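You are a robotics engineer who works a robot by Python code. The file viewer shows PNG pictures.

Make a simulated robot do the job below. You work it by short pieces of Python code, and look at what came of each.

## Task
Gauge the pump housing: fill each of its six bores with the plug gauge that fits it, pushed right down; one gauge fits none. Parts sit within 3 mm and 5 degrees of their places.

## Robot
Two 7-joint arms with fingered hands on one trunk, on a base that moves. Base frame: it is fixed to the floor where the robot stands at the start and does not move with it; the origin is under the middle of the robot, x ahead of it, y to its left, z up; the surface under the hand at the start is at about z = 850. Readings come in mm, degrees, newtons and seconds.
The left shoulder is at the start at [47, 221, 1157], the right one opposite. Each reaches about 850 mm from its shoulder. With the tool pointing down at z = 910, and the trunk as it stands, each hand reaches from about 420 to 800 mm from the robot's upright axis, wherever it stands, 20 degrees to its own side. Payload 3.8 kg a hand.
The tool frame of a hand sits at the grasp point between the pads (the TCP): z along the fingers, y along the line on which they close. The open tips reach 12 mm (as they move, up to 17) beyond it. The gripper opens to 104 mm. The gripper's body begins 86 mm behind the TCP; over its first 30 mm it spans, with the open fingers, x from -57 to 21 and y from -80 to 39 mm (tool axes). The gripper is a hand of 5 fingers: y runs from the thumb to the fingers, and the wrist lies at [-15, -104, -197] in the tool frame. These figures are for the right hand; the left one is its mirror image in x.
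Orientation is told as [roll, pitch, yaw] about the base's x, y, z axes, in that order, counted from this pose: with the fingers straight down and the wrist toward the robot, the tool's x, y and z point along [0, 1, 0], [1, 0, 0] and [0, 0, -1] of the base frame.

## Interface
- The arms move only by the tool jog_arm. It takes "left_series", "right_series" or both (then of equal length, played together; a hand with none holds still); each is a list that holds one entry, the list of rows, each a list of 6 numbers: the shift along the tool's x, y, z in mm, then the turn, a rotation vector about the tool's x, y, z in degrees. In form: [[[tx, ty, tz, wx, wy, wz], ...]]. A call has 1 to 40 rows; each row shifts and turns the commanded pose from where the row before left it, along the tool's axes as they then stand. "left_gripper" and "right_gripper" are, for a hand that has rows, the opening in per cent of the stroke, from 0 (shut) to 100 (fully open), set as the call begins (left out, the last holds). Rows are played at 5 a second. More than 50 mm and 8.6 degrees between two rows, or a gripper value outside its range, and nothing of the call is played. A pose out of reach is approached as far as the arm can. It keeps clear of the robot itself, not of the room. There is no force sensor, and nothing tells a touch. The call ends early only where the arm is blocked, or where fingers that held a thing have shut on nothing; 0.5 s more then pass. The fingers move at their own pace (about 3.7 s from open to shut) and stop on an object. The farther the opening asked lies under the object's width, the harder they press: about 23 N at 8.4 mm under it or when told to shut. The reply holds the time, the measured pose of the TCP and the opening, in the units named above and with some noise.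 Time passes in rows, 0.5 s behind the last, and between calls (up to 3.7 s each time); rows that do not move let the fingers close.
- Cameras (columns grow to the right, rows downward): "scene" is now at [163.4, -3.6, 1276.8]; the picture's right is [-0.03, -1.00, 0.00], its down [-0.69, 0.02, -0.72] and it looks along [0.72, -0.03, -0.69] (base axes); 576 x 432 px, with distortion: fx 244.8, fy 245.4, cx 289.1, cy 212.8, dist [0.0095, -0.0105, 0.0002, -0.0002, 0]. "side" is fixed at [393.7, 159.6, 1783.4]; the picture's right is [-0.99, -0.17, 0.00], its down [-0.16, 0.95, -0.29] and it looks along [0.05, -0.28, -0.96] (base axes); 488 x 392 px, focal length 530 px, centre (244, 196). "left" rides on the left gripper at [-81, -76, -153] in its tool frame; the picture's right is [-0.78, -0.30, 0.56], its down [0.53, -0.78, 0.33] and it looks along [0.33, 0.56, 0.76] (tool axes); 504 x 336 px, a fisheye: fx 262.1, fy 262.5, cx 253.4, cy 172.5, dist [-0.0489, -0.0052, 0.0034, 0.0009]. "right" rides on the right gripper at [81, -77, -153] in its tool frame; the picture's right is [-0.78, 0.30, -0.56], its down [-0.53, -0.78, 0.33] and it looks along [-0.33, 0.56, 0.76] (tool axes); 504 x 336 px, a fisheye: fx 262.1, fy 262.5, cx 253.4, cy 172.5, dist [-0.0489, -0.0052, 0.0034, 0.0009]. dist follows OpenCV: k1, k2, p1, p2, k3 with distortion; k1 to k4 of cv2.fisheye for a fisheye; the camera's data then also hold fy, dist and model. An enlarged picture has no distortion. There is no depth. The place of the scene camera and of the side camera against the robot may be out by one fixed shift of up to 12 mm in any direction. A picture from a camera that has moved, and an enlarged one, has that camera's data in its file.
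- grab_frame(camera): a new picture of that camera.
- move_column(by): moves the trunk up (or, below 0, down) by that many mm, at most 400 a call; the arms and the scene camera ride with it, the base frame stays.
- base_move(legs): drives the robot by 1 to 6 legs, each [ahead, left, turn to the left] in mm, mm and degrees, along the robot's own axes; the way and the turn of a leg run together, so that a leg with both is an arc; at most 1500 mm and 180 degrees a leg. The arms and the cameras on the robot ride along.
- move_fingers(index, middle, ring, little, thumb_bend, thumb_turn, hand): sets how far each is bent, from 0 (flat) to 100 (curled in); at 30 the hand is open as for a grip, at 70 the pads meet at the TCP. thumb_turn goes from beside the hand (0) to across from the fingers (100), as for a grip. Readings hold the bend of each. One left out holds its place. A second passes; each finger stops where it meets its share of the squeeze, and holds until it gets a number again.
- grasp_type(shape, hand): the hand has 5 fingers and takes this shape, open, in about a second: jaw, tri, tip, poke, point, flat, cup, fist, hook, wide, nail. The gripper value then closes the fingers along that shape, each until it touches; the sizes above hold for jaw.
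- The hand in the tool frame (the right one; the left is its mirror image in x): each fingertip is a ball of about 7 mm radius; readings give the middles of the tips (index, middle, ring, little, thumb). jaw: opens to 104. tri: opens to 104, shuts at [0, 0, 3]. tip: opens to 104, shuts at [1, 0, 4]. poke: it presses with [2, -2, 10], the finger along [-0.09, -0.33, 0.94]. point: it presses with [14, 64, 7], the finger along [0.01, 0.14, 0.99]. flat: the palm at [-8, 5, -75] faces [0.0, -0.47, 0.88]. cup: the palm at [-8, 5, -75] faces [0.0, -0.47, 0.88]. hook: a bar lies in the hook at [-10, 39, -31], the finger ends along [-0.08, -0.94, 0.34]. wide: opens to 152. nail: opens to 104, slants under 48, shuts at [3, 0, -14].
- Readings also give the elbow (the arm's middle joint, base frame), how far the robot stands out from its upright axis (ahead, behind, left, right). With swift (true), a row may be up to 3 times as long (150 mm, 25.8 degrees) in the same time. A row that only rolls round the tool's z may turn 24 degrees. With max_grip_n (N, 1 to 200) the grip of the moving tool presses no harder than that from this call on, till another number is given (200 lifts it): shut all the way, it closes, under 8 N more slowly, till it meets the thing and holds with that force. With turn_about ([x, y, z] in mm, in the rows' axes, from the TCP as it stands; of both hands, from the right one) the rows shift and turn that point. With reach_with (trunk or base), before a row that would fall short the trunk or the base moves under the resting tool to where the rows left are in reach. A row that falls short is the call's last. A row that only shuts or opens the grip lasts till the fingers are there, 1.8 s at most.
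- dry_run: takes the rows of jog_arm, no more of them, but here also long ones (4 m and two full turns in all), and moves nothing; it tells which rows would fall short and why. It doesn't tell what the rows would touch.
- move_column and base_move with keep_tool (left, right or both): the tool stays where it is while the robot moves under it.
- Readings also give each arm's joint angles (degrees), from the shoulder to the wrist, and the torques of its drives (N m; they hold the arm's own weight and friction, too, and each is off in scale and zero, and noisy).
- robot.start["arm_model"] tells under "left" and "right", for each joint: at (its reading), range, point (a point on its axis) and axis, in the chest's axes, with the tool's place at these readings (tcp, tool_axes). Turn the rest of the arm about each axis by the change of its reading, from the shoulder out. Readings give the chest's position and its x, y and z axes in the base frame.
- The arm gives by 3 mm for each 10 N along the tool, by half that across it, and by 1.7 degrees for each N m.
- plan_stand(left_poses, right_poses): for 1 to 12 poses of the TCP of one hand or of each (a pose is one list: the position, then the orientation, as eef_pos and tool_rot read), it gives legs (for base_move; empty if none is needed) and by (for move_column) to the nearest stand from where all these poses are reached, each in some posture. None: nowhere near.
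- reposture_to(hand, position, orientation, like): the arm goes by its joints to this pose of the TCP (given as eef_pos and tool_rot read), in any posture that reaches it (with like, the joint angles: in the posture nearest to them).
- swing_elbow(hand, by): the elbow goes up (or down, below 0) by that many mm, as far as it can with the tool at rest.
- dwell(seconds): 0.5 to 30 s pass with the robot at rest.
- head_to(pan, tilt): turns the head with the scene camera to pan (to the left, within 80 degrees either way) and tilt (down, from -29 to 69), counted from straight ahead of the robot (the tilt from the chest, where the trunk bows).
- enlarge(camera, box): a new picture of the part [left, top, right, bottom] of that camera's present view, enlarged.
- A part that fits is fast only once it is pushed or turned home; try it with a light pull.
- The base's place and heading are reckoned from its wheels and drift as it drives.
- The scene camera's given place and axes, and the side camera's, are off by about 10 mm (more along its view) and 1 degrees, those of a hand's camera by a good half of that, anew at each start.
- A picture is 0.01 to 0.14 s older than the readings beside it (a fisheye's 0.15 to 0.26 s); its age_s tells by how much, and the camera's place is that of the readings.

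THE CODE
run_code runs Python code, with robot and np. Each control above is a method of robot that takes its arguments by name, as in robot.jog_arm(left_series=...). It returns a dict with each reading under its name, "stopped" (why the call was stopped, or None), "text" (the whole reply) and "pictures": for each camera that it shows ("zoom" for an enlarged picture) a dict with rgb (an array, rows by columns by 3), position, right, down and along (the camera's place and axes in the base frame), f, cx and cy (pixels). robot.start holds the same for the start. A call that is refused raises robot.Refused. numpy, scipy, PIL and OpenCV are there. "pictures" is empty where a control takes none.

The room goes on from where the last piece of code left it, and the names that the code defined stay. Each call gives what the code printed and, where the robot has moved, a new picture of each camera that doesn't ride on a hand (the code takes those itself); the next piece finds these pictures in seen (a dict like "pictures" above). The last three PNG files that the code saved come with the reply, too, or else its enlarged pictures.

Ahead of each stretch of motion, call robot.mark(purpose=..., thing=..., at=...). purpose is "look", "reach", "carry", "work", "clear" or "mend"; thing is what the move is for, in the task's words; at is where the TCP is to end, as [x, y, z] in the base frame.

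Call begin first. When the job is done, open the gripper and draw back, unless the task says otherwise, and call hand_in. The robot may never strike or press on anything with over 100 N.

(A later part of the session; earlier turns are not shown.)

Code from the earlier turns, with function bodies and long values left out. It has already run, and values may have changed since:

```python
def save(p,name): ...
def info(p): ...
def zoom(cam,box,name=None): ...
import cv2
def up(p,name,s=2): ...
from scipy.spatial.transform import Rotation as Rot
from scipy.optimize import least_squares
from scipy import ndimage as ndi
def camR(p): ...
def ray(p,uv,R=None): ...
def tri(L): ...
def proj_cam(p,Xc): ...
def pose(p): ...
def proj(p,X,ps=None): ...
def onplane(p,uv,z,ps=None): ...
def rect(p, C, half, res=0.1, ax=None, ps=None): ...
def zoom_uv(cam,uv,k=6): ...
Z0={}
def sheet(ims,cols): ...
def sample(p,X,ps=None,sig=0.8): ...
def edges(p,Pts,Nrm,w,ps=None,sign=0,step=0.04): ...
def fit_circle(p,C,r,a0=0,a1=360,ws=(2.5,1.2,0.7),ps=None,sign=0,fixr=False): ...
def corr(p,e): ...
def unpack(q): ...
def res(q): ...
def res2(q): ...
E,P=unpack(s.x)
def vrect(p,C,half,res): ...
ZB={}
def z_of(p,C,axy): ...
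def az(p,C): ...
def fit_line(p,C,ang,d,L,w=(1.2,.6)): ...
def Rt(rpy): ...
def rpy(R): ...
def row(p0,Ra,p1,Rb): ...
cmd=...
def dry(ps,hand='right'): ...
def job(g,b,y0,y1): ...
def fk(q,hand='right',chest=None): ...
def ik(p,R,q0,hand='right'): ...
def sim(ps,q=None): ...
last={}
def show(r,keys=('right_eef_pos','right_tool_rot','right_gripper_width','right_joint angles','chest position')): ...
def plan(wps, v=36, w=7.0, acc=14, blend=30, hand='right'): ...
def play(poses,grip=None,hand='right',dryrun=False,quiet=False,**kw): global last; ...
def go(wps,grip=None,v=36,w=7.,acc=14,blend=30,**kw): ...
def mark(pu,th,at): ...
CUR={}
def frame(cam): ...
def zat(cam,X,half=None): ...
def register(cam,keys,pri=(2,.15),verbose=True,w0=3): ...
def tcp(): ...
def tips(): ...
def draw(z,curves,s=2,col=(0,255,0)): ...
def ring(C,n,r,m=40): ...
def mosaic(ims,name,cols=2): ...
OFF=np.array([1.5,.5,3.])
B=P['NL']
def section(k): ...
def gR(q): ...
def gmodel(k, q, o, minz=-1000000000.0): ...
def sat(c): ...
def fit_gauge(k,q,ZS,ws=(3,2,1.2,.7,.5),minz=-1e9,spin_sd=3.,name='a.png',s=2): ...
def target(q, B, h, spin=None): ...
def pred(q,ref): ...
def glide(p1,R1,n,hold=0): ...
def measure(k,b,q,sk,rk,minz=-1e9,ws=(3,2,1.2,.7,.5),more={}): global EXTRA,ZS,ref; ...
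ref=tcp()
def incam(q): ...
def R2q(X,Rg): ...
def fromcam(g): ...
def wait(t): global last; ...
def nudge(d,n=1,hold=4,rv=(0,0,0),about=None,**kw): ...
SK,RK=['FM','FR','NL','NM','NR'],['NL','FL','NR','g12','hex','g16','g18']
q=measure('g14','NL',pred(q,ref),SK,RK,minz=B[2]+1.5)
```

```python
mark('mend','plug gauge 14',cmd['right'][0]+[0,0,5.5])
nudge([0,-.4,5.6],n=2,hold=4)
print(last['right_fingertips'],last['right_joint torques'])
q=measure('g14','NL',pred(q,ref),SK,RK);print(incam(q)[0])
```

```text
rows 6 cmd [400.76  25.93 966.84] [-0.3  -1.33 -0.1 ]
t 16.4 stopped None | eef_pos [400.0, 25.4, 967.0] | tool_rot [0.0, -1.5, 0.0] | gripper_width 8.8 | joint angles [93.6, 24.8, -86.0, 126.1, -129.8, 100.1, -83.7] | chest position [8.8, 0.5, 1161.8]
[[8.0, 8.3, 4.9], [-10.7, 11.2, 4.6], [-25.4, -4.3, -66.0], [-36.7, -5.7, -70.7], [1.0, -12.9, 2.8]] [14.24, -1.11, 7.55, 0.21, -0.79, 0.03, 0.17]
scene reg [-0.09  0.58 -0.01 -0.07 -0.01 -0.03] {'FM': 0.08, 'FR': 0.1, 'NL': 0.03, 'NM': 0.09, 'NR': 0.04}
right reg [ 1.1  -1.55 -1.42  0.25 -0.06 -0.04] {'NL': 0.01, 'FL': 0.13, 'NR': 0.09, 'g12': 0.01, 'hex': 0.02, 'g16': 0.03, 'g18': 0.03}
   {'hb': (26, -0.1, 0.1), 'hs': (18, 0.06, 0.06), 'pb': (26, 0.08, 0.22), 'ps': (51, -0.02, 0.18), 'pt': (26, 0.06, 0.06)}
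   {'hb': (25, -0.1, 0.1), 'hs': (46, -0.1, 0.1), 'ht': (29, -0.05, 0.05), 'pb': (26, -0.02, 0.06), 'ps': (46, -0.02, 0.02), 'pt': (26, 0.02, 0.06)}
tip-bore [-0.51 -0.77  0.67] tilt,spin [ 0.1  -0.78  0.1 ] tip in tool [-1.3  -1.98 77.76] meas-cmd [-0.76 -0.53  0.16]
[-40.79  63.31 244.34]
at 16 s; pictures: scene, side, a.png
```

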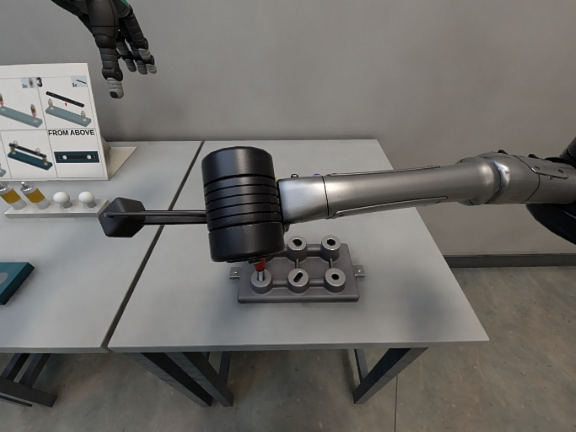

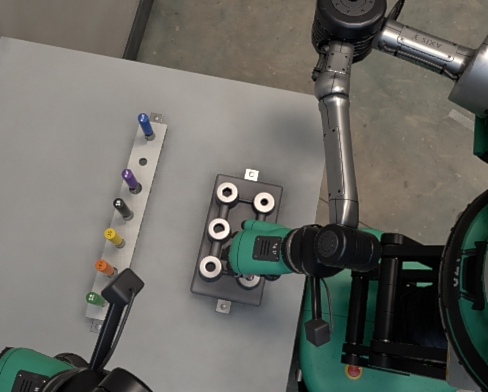

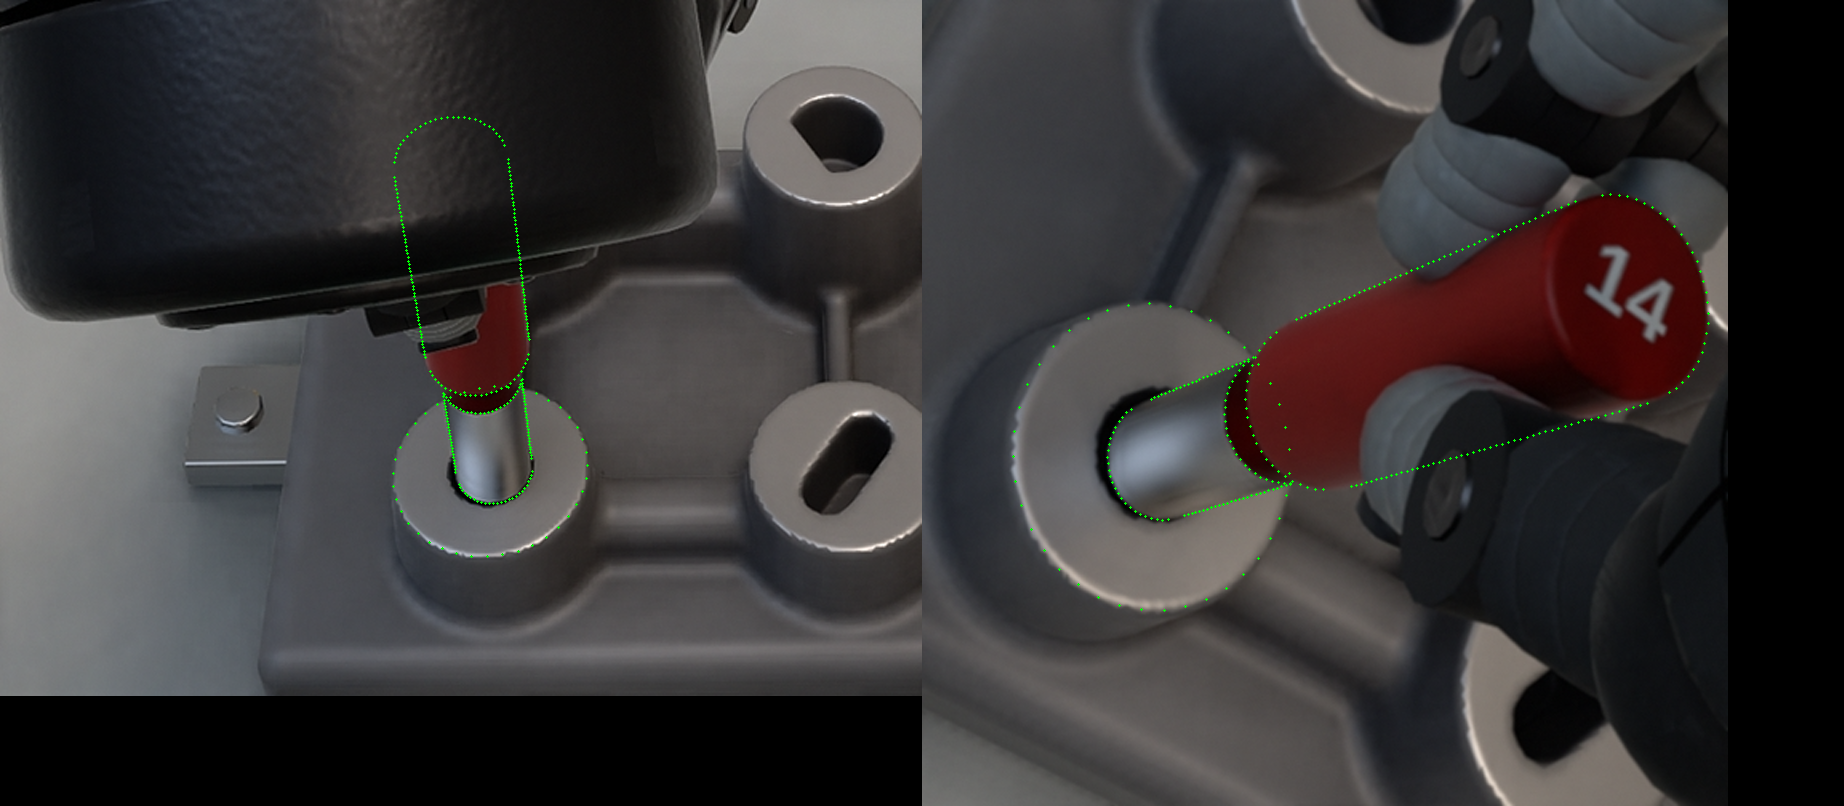

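```python
mark('work','plug gauge 14',B+[0,0,58]-OFF)
nudge([.45,.4,-1.4],n=3,hold=3)
print(last['right_fingertips'],last['right_joint torques'])
q=measure('g14','NL',pred(q,ref),SK,RK,minz=B[2]+1.5);print(incam(q)[0])
```

```text
rows 6 cmd [401.21  26.33 965.44] [-0.3  -1.33 -0.1 ]
t 17.7 stopped None | eef_pos [401.3, 26.1, 965.6] | tool_rot [0.0, -1.5, 0.0] | gripper_width 8.8 | joint angles [93.6, 24.5, -86.2, 125.8, -129.9, 100.0, -83.7] | chest position [8.8, 0.4, 1161.8]
[[8.0, 8.3, 4.9], [-10.7, 11.2, 4.6], [-25.4, -4.3, -66.0], [-36.7, -5.7, -70.7], [-0.3, -13.2, 2.6]] [14.73, -0.72, 7.6, 0.38, -0.74, 0.06, 0.19]
scene reg [-0.11  0.62 -0.02 -0.07 -0.02 -0.03] {'FM': 0.08, 'FR': 0.11, 'NL': 0.04, 'NM': 0.08, 'NR': 0.04}
right reg [-0.05 -1.24 -0.02  0.2   0.01  0.04] {'NL': 0.03, 'FL': 0.09, 'NR': 0.09, 'g12': 0.11, 'hex': 0.06, 'g16': 0.04, 'g18': 0.07}
   {'hb': (26, -0.14, 0.15), 'hs': (18, 0.11, 0.13), 'ps': (46, -0.12, 0.12), 'pt': (26, -0.02, 0.06)}
   {'hb': (26, -0.05, 0.06), 'hs': (48, -0.05, 0.09), 'ht': (29, -0.17, 0.18), 'ps': (46, -0.02, 0.03), 'pt': (26, 0.02, 0.06)}
tip-bore [ 0.04  0.3  -1.12] tilt,spin [ 0.18 -0.33  0.1 ] tip in tool [-0.92 -2.74 78.14] meas-cmd [ 0.09 -0.23  0.16]
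[-40.85  63.74 244.51]
at 18 s; pictures: scene, side, a.png
```

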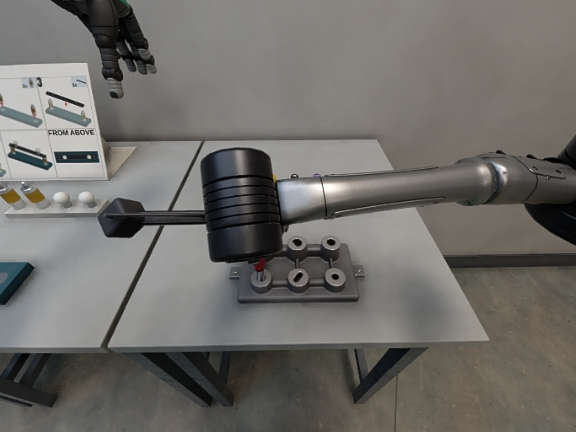

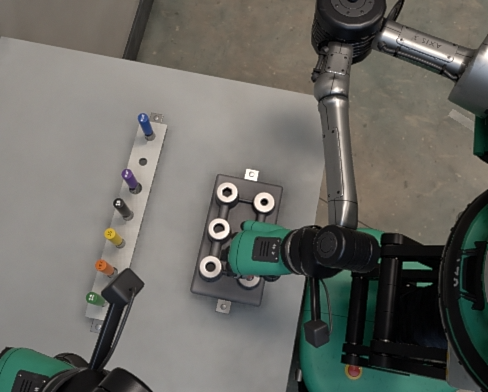

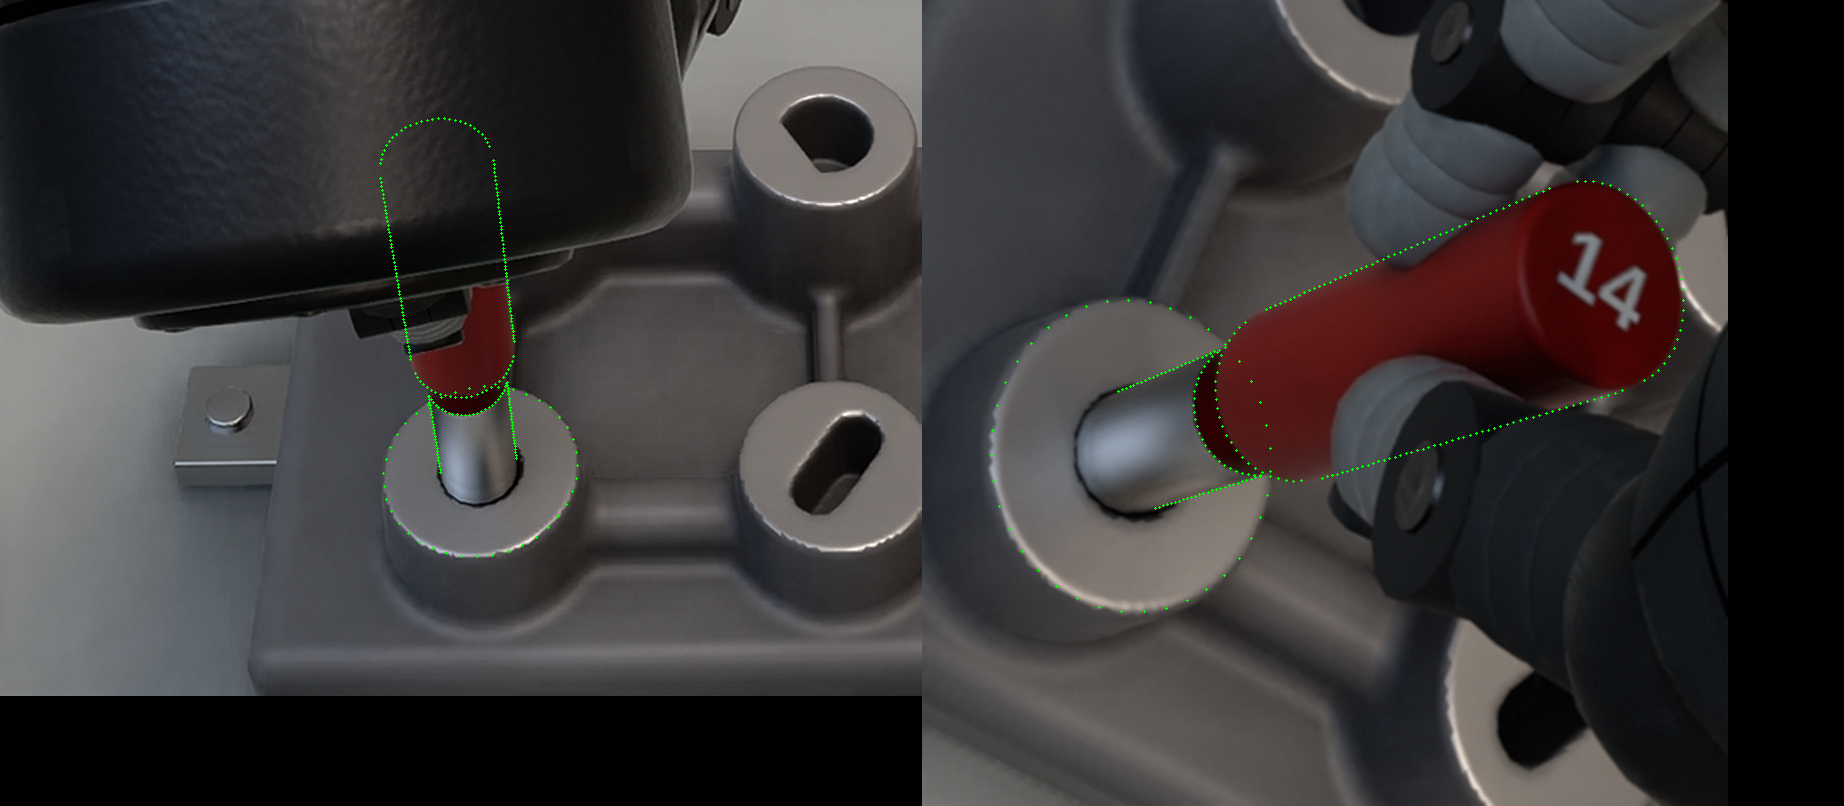

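```python
p,R=cmd['right']
play([(p+[0,-.2,-d],R) for d in (1.5,4,8,12,16,19,21,21)])
print(last['right_fingertips'],last['right_joint torques'])
q=measure('g14','NL',pred(q,ref),SK,RK,minz=B[2]+1.5);print(incam(q)[0])
```

```text
rows 8 cmd [401.21  26.13 944.44] [-0.3  -1.33 -0.1 ]
t 19.8 stopped None | eef_pos [400.9, 25.9, 948.4] | tool_rot [0.1, -1.5, 0.0] | gripper_width 7.3 | joint angles [92.2, 24.8, -88.5, 125.7, -132.6, 98.4, -82.9] | chest position [7.7, -0.1, 1161.4]
[[9.4, 7.1, 3.1], [-5.9, 12.3, 4.2], [-25.4, -4.3, -66.0], [-36.7, -5.7, -70.7], [-1.7, -13.3, 3.1]] [13.29, -1.04, 6.05, 0.23, -0.37, 0.04, 0.17]
scene reg [ 0.09  0.55  0.16 -0.04  0.01 -0.04] {'FM': 0.14, 'FR': 0.11, 'NL': 0.03, 'NM': 0.05, 'NR': 0.03}
right reg [-0.63 -0.3  -0.7   0.33 -0.1   0.1 ] {'NL': 0.03, 'FL': 0.09, 'NR': 0.09, 'g12': 0.09, 'hex': 0.06, 'g16': 0.06, 'g18': 0.03}
   {'hb': (12, -0.01, 0.05), 'ps': (9, -0.02, 0.06), 'pt': (26, 0.11, 0.12)}
   {'hb': (26, -0.1, 0.12), 'hs': (44, -0.06, 0.06), 'ht': (29, -0.02, 0.06), 'ps': (9, -0.02, 0.02), 'pt': (26, -0.02, 0.02)}
tip-bore [  0.35  -0.07 -19.18] tilt,spin [ 0.29 -0.21  0.1 ] tip in tool [-1.24 -2.05 79.01] meas-cmd [-0.31 -0.23  3.96]
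[-40.64  64.06 243.58]
at 20 s; pictures: scene, side, a.png
```

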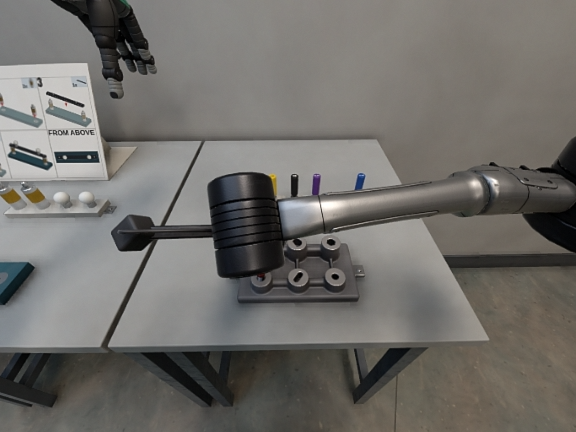

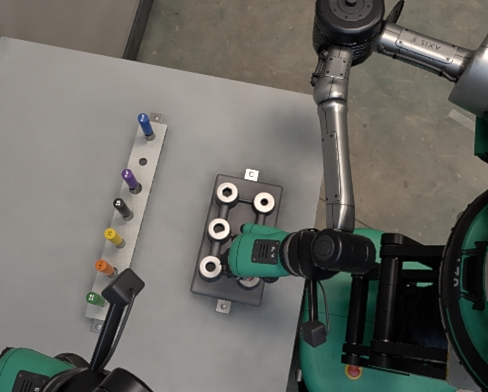

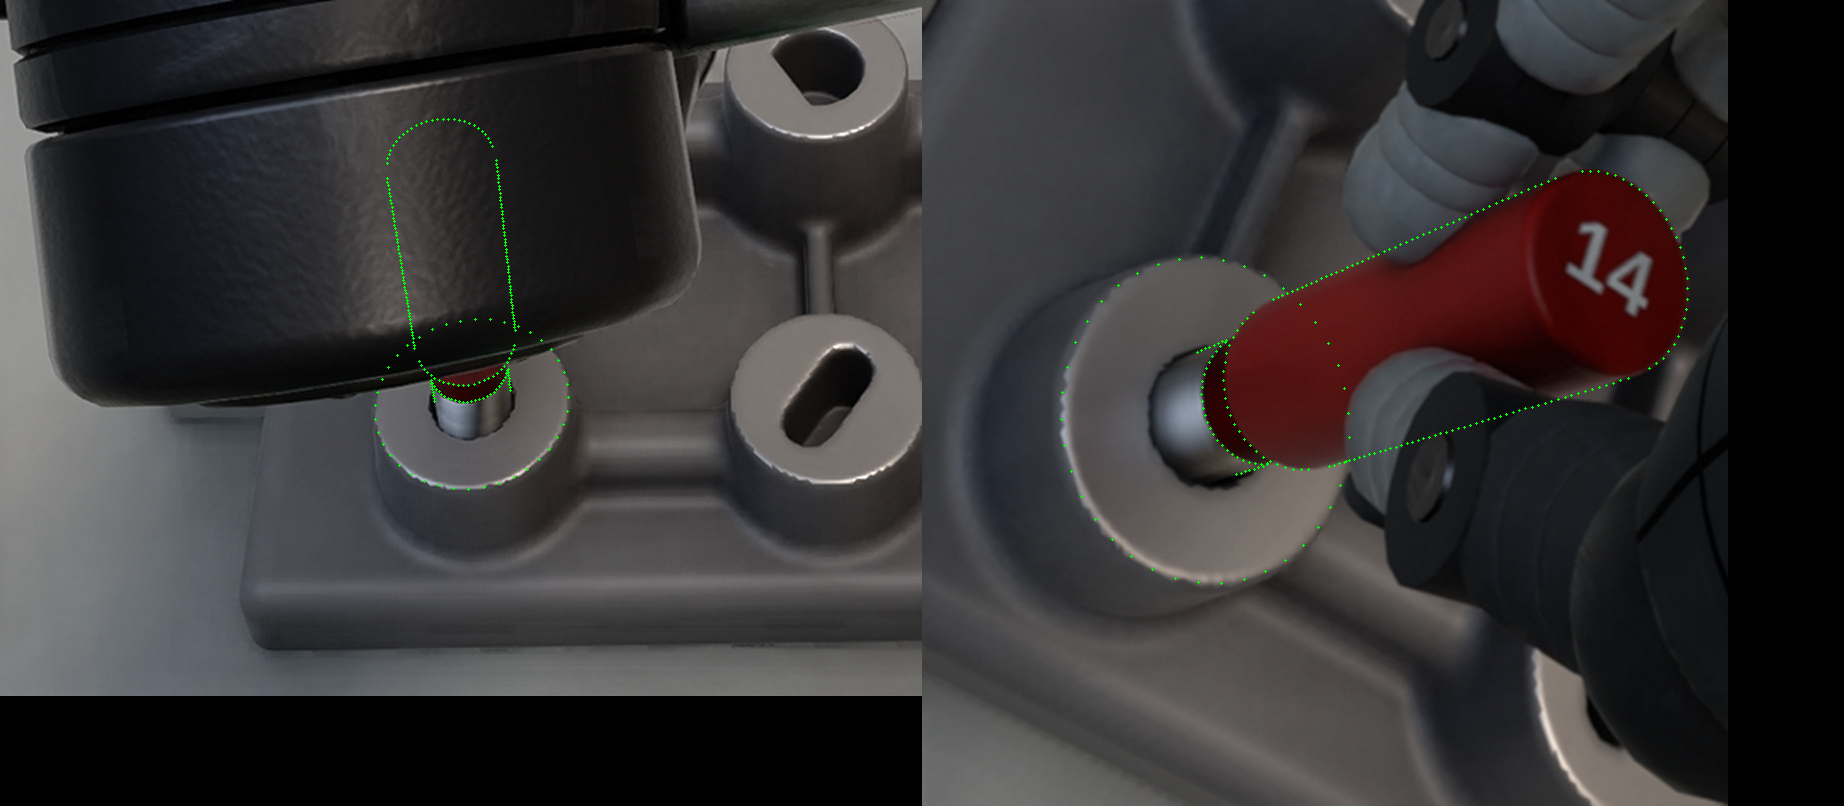

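```python
nudge([0,0,-3],n=2,hold=2)
print(last['right_fingertips'],last['right_joint torques'])
q=measure('g14','NL',q,SK,RK,minz=B[2]+1.5);print(incam(q)[0])
```

```text
rows 4 cmd [401.21  26.13 941.44] [-0.3  -1.33 -0.1 ]
t 20.7 stopped None | eef_pos [399.5, 24.6, 945.7] | tool_rot [0.0, -1.6, 0.0] | gripper_width 7.8 | joint angles [92.1, 24.7, -88.8, 125.8, -132.8, 98.5, -82.8] | chest position [7.3, -0.3, 1161.5]
[[9.0, 6.7, 3.2], [-9.9, 12.9, 4.2], [-25.4, -4.3, -66.0], [-36.7, -5.7, -70.7], [0.6, -10.3, 1.7]] [11.58, -1.1, 4.2, -0.01, 0.25, 0.17, 0.04]
scene reg [-0.64  0.09  0.01  0.04 -0.08 -0.06] {'FM': 0.09, 'FR': 0.01, 'NL': 0.06, 'NM': 0.04, 'NR': 0.05}
right reg [ 1.17 -1.19 -0.27  0.4  -0.26  0.02] {'NL': 0.06, 'FL': 0.1, 'NR': 0.08, 'g12': 0.01, 'hex': 0.02, 'g16': 0.01, 'g18': 0.01}
   {'ps': (4, 0.22, 0.3), 'pt': (22, -0.05, 0.12)}
   {'hb': (26, -0.05, 0.07), 'hs': (41, -0.06, 0.07), 'ht': (28, 0.01, 0.04), 'ps': (9, 0.3, 0.3), 'pt': (26, 0.09, 0.09)}
tip-bore [  0.11   0.03 -19.29] tilt,spin [0.47 1.22 0.1 ] tip in tool [ 0.3  -0.96 76.45] meas-cmd [-1.71 -1.53  4.26]
[-39.64  63.63 243.24]
at 21 s; pictures: scene, side, a.png
```

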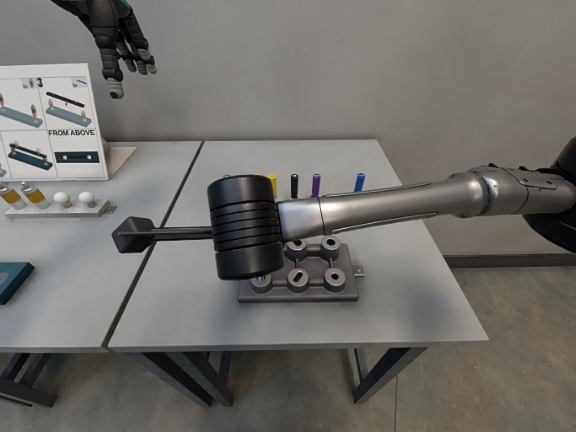

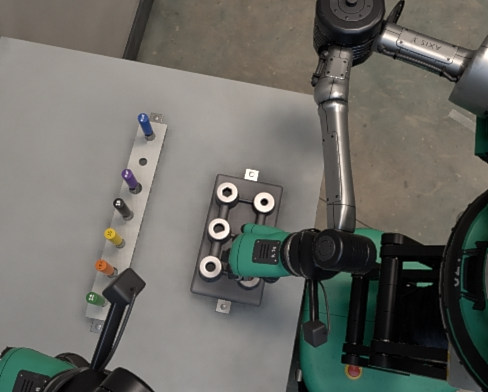

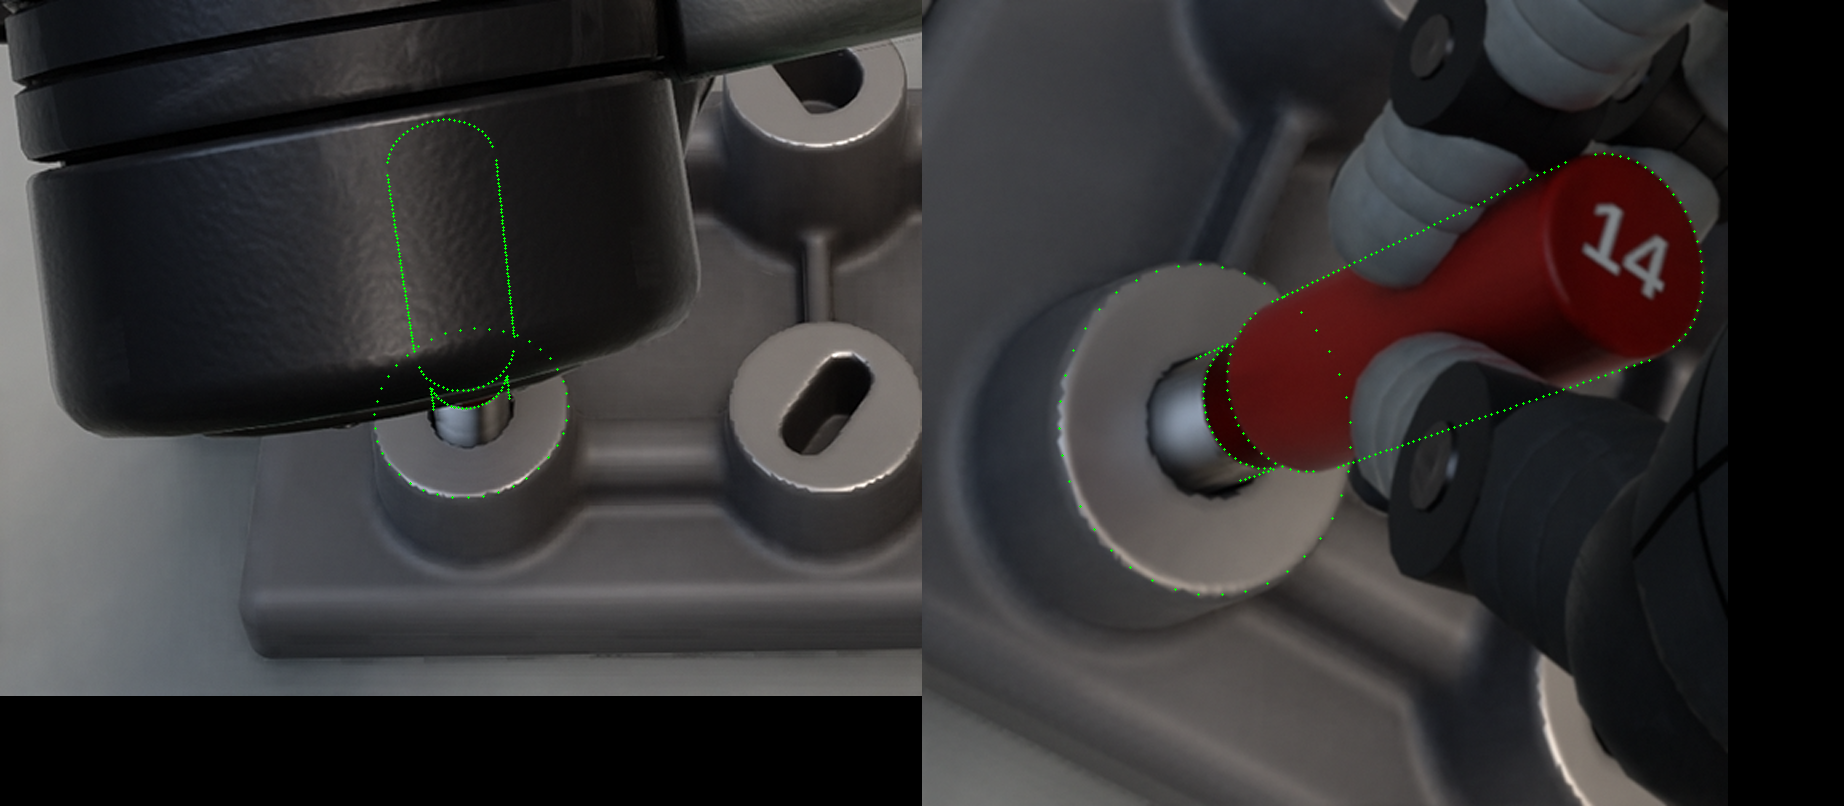

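```python
GCAM=np.array([-41.27,63.48,244.66])+78.2*CUR['right']['cpose'][1].T@gR([0,0,0,.34,0,0])[:,2]
NAME={'g12':'plug gauge 12','g14':'plug gauge 14','g16':'plug gauge 16','slot':'plug gauge SLOT','flat':'plug gauge FLAT','hex':'plug gauge HEX'}
COFF=np.array([1.2,-.6,3.0])   # grip centre in the camera-fitted frame minus commanded TCP
def release(k,up_=50,grip=36):
    p,R=cmd['right'];mark('clear',NAME[k],p+[0,0,up_])
    return play([(p,R)]+[(p+[0,0,up_*t],R) for t in (.12,.35,.65,1)],grip=grip)
def hover(k,yaw,zc,dryrun=False):
    G=P[k];p,R=cmd['right'];H=G+[0,0,24]-COFF
    if not dryrun: mark('reach',NAME[k],G-[0,0,14]-COFF)
    ps=plan([(np.r_[H[:2],zc],yaw),(H,yaw)],v=34,acc=11,blend=35);ps+=[ps[-1]]*3
    return play(ps,dryrun=dryrun)
def grip_err(k,keys):
    register('right',keys);o,R=CUR['right']['cpose'];X=o+R@GCAM
    print('grip centre - top',X-P[k],' grip centre - cmd',X-cmd['right'][0]);return X
release('g14')
t=hover('slot',-55,1005,True);print(t)
if t.startswith('every'):
    hover('slot',-55,1005)
    up(frame('right'),'b.png')
```

```text
rows 5 cmd [401.21  26.13 991.44] [-0.3  -1.33 -0.1 ]
t 23.5 stopped None | eef_pos [401.5, 26.0, 990.6] | tool_rot [-0.4, -1.3, 0.0] | gripper_width 38.3 | joint angles [96.1, 24.1, -83.3, 125.2, -125.9, 101.7, -85.1] | chest position [8.2, 0.8, 1161.6]
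every row is in reach
right fingertips at the last pose, as now bent (base frame): [[651.0, -116.0, 962.0], [638.0, -126.0, 962.0], [605.0, -109.0, 1022.0], [595.0, -114.0, 1028.0], [613.0, -79.0, 963.0]]
rows 15 cmd [629.98 -99.1  966.27] [  0.   0. -55.]
t 26.6 stopped None | eef_pos [630.4, -101.0, 965.7] | tool_rot [0.1, 0.1, -55.0] | gripper_width 38.3 | joint angles [97.2, 15.1, -88.8, 68.4, -126.3, 101.5, -75.8] | chest position [8.2, -0.1, 1162.6]
at 27 s; pictures: scene, side, b.png
```

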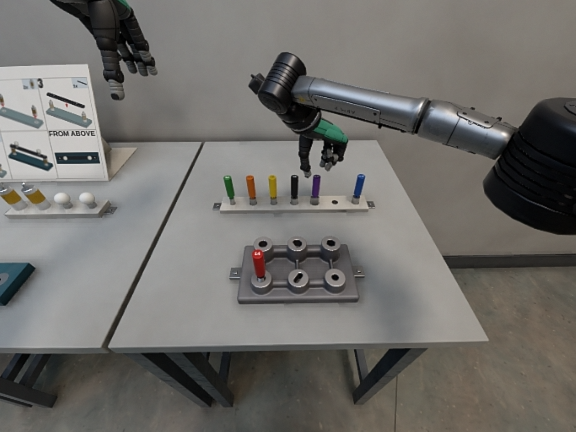

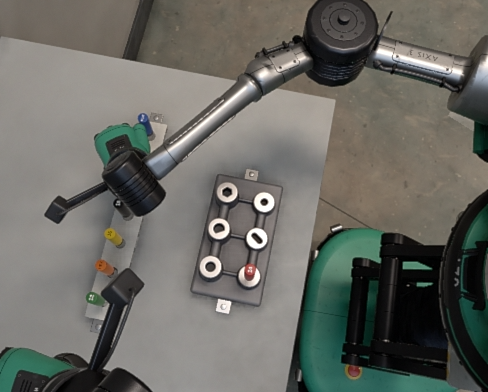

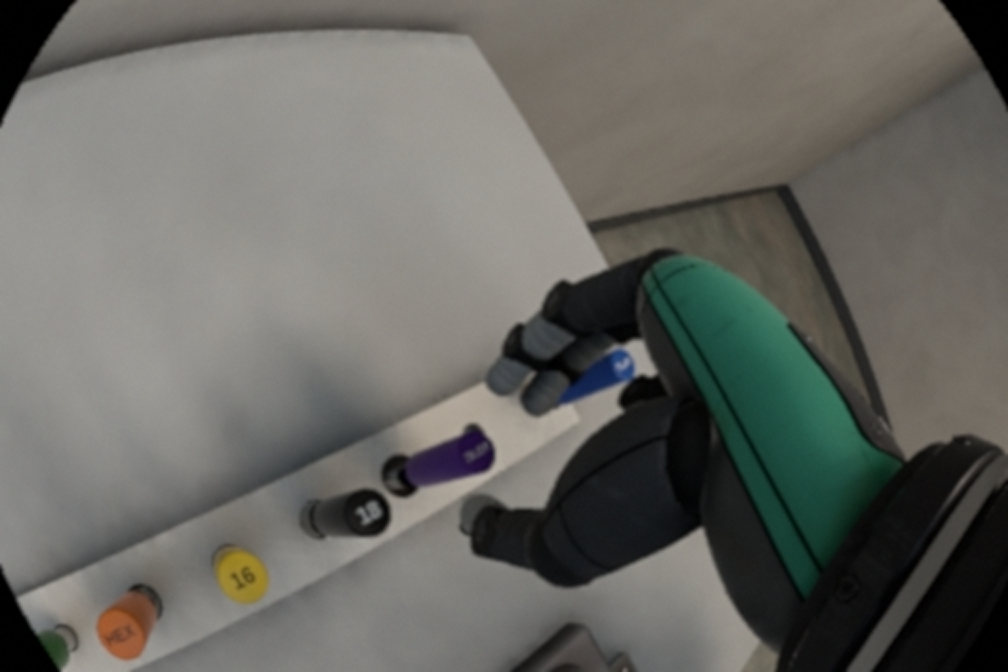

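```python
X=grip_err('slot',['hex','g16','g18','slot','flat'])
register('scene',['FM','FR','NM','NR','g12','hex','g16','g18','slot','flat'])
ZT={c:zat(c,tcp()[0]-[0,0,10],45) for c in ['scene','right']}
sh=X-tcp()[0]
mosaic([draw(z,[ring(t+sh,t-pose(z)[0],6.5) for t in tips()],s=1.6) for z in ZT.values()],'a.png',2)
print(last['right_fingertips'])
```

```text
right reg [-0.52 -0.96  1.69  0.31  0.01  0.01] {'hex': 0.08, 'g16': 0.04, 'g18': 0.1, 'slot': 0.02, 'flat': 0.04}
grip centre - top [-1.12 -1.01 24.21]  grip centre - cmd [ 0.08 -1.61  3.21]
scene reg [ 0.13 -0.1   0.37  0.02  0.03 -0.01] {'FM': 0.12, 'FR': 0.11, 'NM': 0.06, 'NR': 0.04, 'g12': 0.09, 'hex': 0.11, 'g16': 0.08, 'g18': 0.03, 'slot': 0.09, 'flat': 0.01}
[[9.3, 24.9, 3.4], [-7.8, 26.0, 3.5], [-24.6, -6.7, -56.1], [-36.4, -8.7, -62.0], [-0.2, -26.7, 2.9]]
at 27 s; pictures: a.png
```

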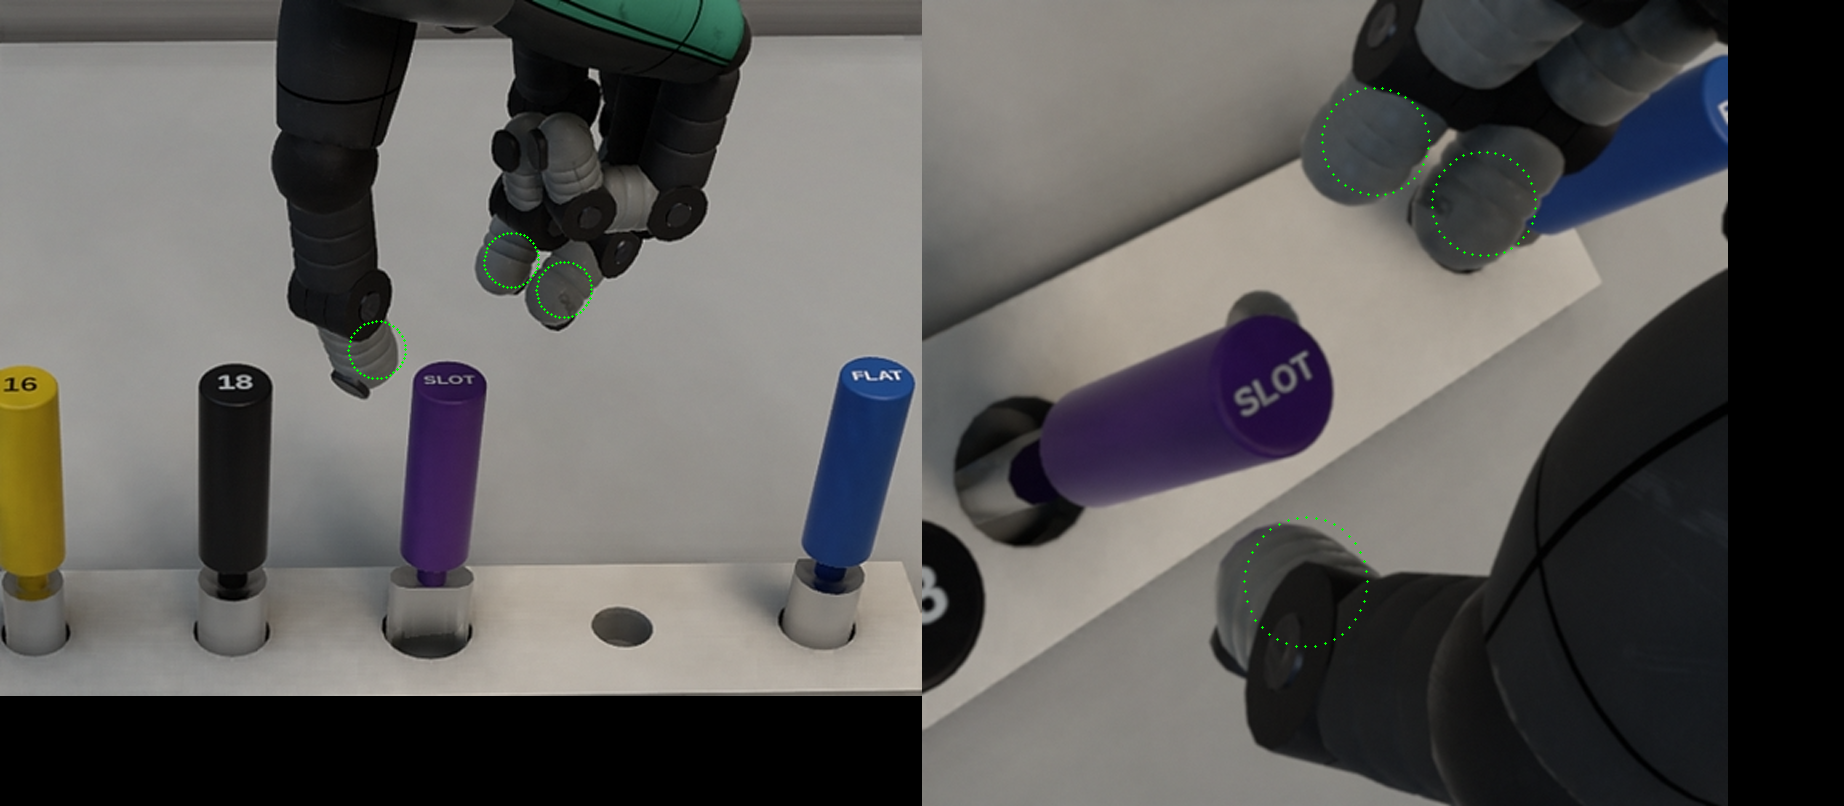

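```python
def grab(k,d):
    p,R=cmd['right'];d=np.array(d,float);mark('reach',NAME[k],p+d)
    play([(p+np.r_[d[:2],d[2]*t],R) for t in (.15,.45,.75,.93,1)],grip=31)
    play([cmd['right']]*3,grip=0);print(last['right_fingertips'])
grab('slot',[.5,.5,-38.2])
G=P['slot']
register('scene',['FM','FR','NM','NR','g12','hex','g16','flat']);register('right',['hex','g16','g18'])
EXTRA=[];ZS=[zat('scene',G-[0,0,45],45),zat('right',G-[0,0,35],38)]
q=fit_gauge('slot',np.r_[G-[0,0,91],0,0,-1.7],ZS,minz=868,s=1.6);print(q[:3]-G,q[3:])
```

```text
rows 5 cmd [630.48 -98.6  928.07] [  0.   0. -55.]
t 28.1 stopped None | eef_pos [629.3, -98.5, 927.8] | tool_rot [0.2, 0.0, -55.0] | gripper_width 31.5 | joint angles [94.2, 15.0, -90.7, 68.0, -127.7, 98.5, -73.9] | chest position [8.2, -0.2, 1162.6]
rows 3 cmd [630.48 -98.6  928.07] [  0.   0. -55.]
t 30.2 stopped None | eef_pos [630.3, -99.8, 927.1] | tool_rot [0.1, 0.0, -55.0] | gripper_width 8.6 | joint angles [94.1, 15.0, -90.7, 68.1, -127.7, 98.5, -73.8] | chest position [8.2, -0.2, 1162.6]
[[8.9, 9.8, 3.6], [-8.6, 10.7, 3.5], [-25.1, -6.8, -62.6], [-37.6, -6.0, -67.9], [-0.6, -12.9, 2.0]]
scene reg [ 0.04  0.08  0.23  0.    0.02 -0.01] {'FM': 0.11, 'FR': 0.12, 'NM': 0.07, 'NR': 0.05, 'g12': 0.1, 'hex': 0.1, 'g16': 0.05, 'flat': 0.03}
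right reg [-1.57 -0.47  1.46  0.05  0.02 -0.08] {'hex': 0.06, 'g16': 0.11, 'g18': 0.05}
   {'hb': (18, 0.19, 0.19), 'hs': (12, -0.28, 0.28), 'ht': (16, 0.02, 0.1), 'ps': (4, 0.12, 0.26), 'pt': (19, 0.3, 0.34)}
   {'hb': (9, -0.32, 0.32), 'hs': (12, -0.09, 0.09), 'ht': (28, 0.03, 0.03), 'ps': (23, -0.02, 0.08), 'pt': (24, 0.04, 0.11)}
[  1.72   0.7  -91.28] [ 0.87 -1.36 15.48]
at 30 s; pictures: scene, side, a.png
```

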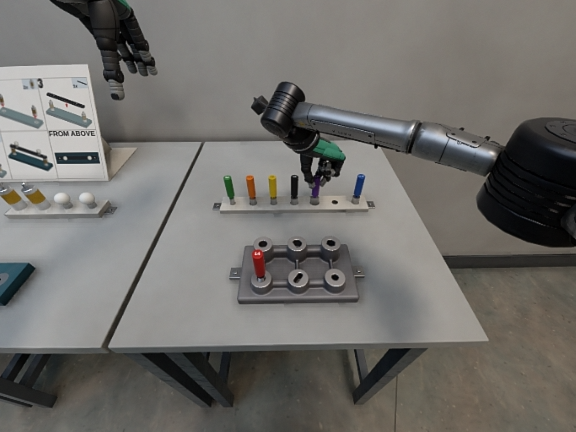

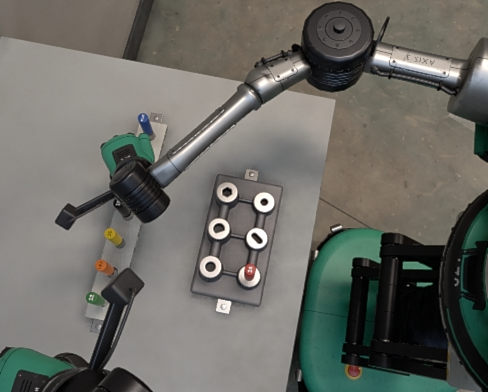

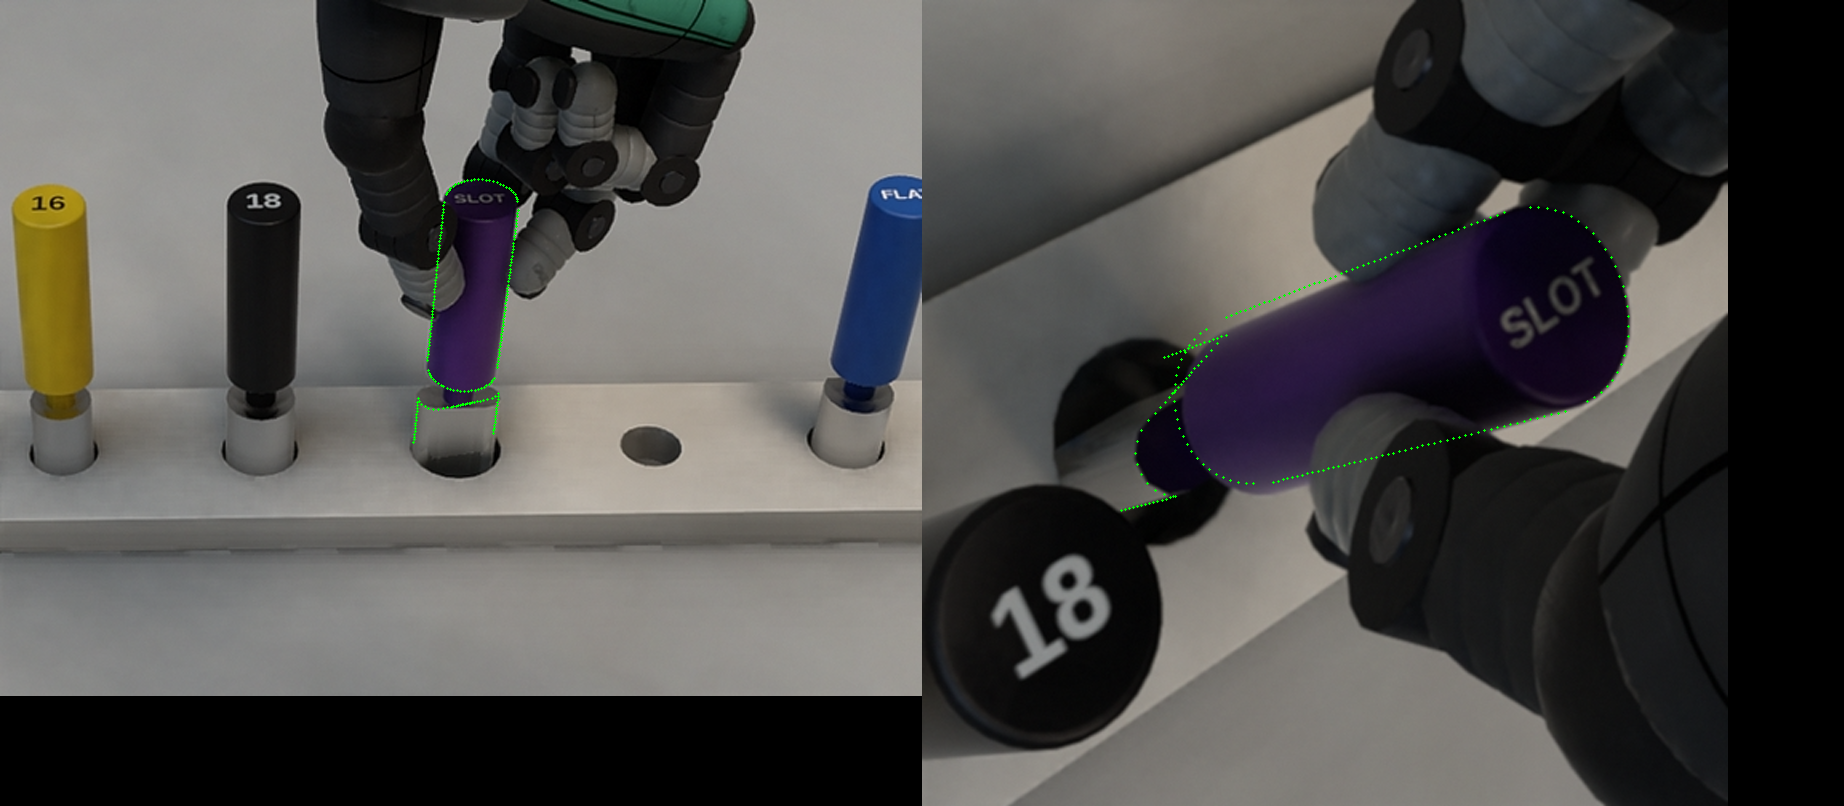

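```python
def label_img(z,C,Rg):
    im=rect(z,C,7.6,.05,ax=(-Rg[:,1],-Rg[:,0])).astype(np.float32)
    n=im.shape[0];yy,xx=np.mgrid[:n,:n];m=np.hypot(xx-n/2,yy-n/2)<n/2
    d=np.linalg.norm(im-np.median(im[m],0),axis=2);d=cv2.GaussianBlur(d,(0,0),3);d=d-cv2.GaussianBlur(d,(0,0),25)
    return (d/d[m].std()*m).astype(np.float32)
def label_spin(k,q,z):
    Rg=gR(q);A=label_img(z,q[:3]+Rg@[0,0,92.2],Rg);out=[]
    for c in ['side','right','left']:
        if (c,k) not in Z0 or (c,k)==('left','flat'): continue
        T=label_img(Z0[c,k],P[k]+[0,0,1],gR([0,0,0,0,0,-1.72]));n=T.shape[0];sc=[];an=np.arange(-15,15.1,.5)
        for a in an:
            Tr=cv2.warpAffine(T,cv2.getRotationMatrix2D((n/2-.5,n/2-.5),a,1),(n,n))
            sc.append(cv2.matchTemplate(np.pad(A,30),Tr,cv2.TM_CCORR).max()/np.linalg.norm(A)/np.linalg.norm(Tr))
        sc=np.array(sc);i=int(np.clip(sc.argmax(),4,len(an)-5));pf=np.polyfit(an[i-4:i+5],sc[i-4:i+5],2);out.append((q[5]-pf[1]/2/pf[0],sc.max()))
    return np.array(out)
def fit_gauge(k,q,ZS,ws=(3,2,1.2,.7,.5),minz=-1e9,name='a.png',s=1.6,free_spin=False):
    q=np.array(q,float);q0=q.copy()
    for it,w in enumerate(ws):
        if k[0]!='g' and it==2:
            ls=label_spin(k,q,ZS[1]);print('   label spin',ls.T)
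            if ls[:,1].mean()>.6: q[5]=q0[5]=ls[:,0].mean()
        ob=[]
        for z in ZS:
            o=pose(z)[0];Pl,Tl,Nl,tg=gmodel(k,q,o,minz);R=gR(q);X=Pl@R.T+q[:3];T=Tl@R.T
            n=np.cross(X-o,T);n/=np.linalg.norm(n,axis=1)[:,None];n*=np.sign((n*(Nl@R.T)).sum(1))[:,None];ish=np.char.startswith(tg,'h')
            if it<2:
                t=np.arange(-w,w,.05);S=sat(np.nan_to_num(sample(z,X[:,None]+t[None,:,None]*n[:,None])));g=-ndi.gaussian_filter1d(S,4,axis=1,order=1,mode='nearest')
                i=g.argmax(1);Ee=X+t[i][:,None]*n;ok=(i>0)&(i<len(t)-1)&ish&(tg!='hb');st=np.full(len(X),99)
            else: Ee,ok,st=edges(z,X,n,w)
            si=sat(np.nan_to_num(sample(z,Ee-.8*n)));so=sat(np.nan_to_num(sample(z,Ee+.8*n)))
            ok&=np.where(ish,(si>.3)&((so<si-.15)|(tg=='hb')),(tg=='pt')|((si<.3)&(so<.4)))&(st>12)
            ob.append((z,o,Pl[ok],Tl[ok],Ee[ok],tg[ok],n[ok]))
        def f(q):
            R=gR(q);r=[]
            for z,o,Pl,Tl,Ee,tg,n in ob:
                X=Pl@R.T+q[:3];m=np.cross(Ee-o,Tl@R.T);m/=np.linalg.norm(m,axis=1)[:,None];m*=np.sign((m*n).sum(1))[:,None];r.append(((Ee-X)*m).sum(1))
            r=np.concatenate(r);c=max(.12,w/5)
            return np.r_[np.sign(r)*c*np.sqrt(np.log1p((r/c)**2)),(q-q0)/[30,30,30,20,20,10 if free_spin and it>2 else .01]]
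        sol=least_squares(f,q);q=sol.x
    i=0;ims=[]
    for z,o,Pl,Tl,Ee,tg,n in ob:
        r=sol.fun[i:i+len(tg)];i+=len(tg);c=max(.12,w/5);r=np.sign(r)*c*np.sqrt(np.expm1((r/c)**2))
        print('  ',{str(t):(int((tg==t).sum()),round(float(np.median(r[tg==t])),2),round(float(np.median(np.abs(r[tg==t]))),2)) for t in sorted(set(tg))})
        zz=dict(z,rgb=(255*(np.asarray(z['rgb'])/255.)**.7))
        ims.append(draw(zz,[gmodel(k,q,o,minz)[0]@gR(q).T+q[:3]]+EXTRA,s=s if len(ZS)<3 else 1.5))
    if name: mosaic(ims,name,2)
    return q
q=fit_gauge('slot',np.r_[G-[0,0,91],0,0,-1.7],ZS,minz=868);print(q[:3]-G,q[3:],incam(q)[0]);gc=incam(q)
for c in ['scene','right']:
    print(c,'slot',fit_line(ZB[c,'slot'],np.r_[P['slot'][:2],884.2],178.3,4.5,5.5),'hex',fit_line(ZB[c,'hex'],np.r_[P['hex'][:2],884.2],178.3,7.5,3.5))
print('flat',fit_line(ZB['left','flat'],np.r_[P['flat'][:2],884.2]+[.12,4,0],-1.7,5.5,1.5))
```

```text
label spin [[-0.71 -0.79 -0.8 ]
 [ 0.9   0.88  0.9 ]]
   {'hb': (26, -0.12, 0.13), 'hs': (47, -0.05, 0.12), 'ht': (28, -0.25, 0.25), 'ps': (15, -0.0, 0.33), 'pt': (29, 0.26, 0.26)}
   {'hb': (21, -0.19, 0.19), 'hs': (26, -0.05, 0.1), 'ht': (29, -0.0, 0.04), 'ps': (16, -0.01, 0.03), 'pt': (11, -0.24, 0.24)}
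[ -0.57   0.81 -90.91] [ 0.74  0.18 -0.77] [-42.26  61.55 244.67]
scene slot (np.float64(182.27), np.float64(4.86)) hex (np.float64(183.79), np.float64(7.89))
right slot (np.float64(178.02), np.float64(4.24)) hex (np.float64(178.57), np.float64(7.16))
flat (np.float64(-1.7), np.float64(5.58))
at 30 s; pictures: a.png
```

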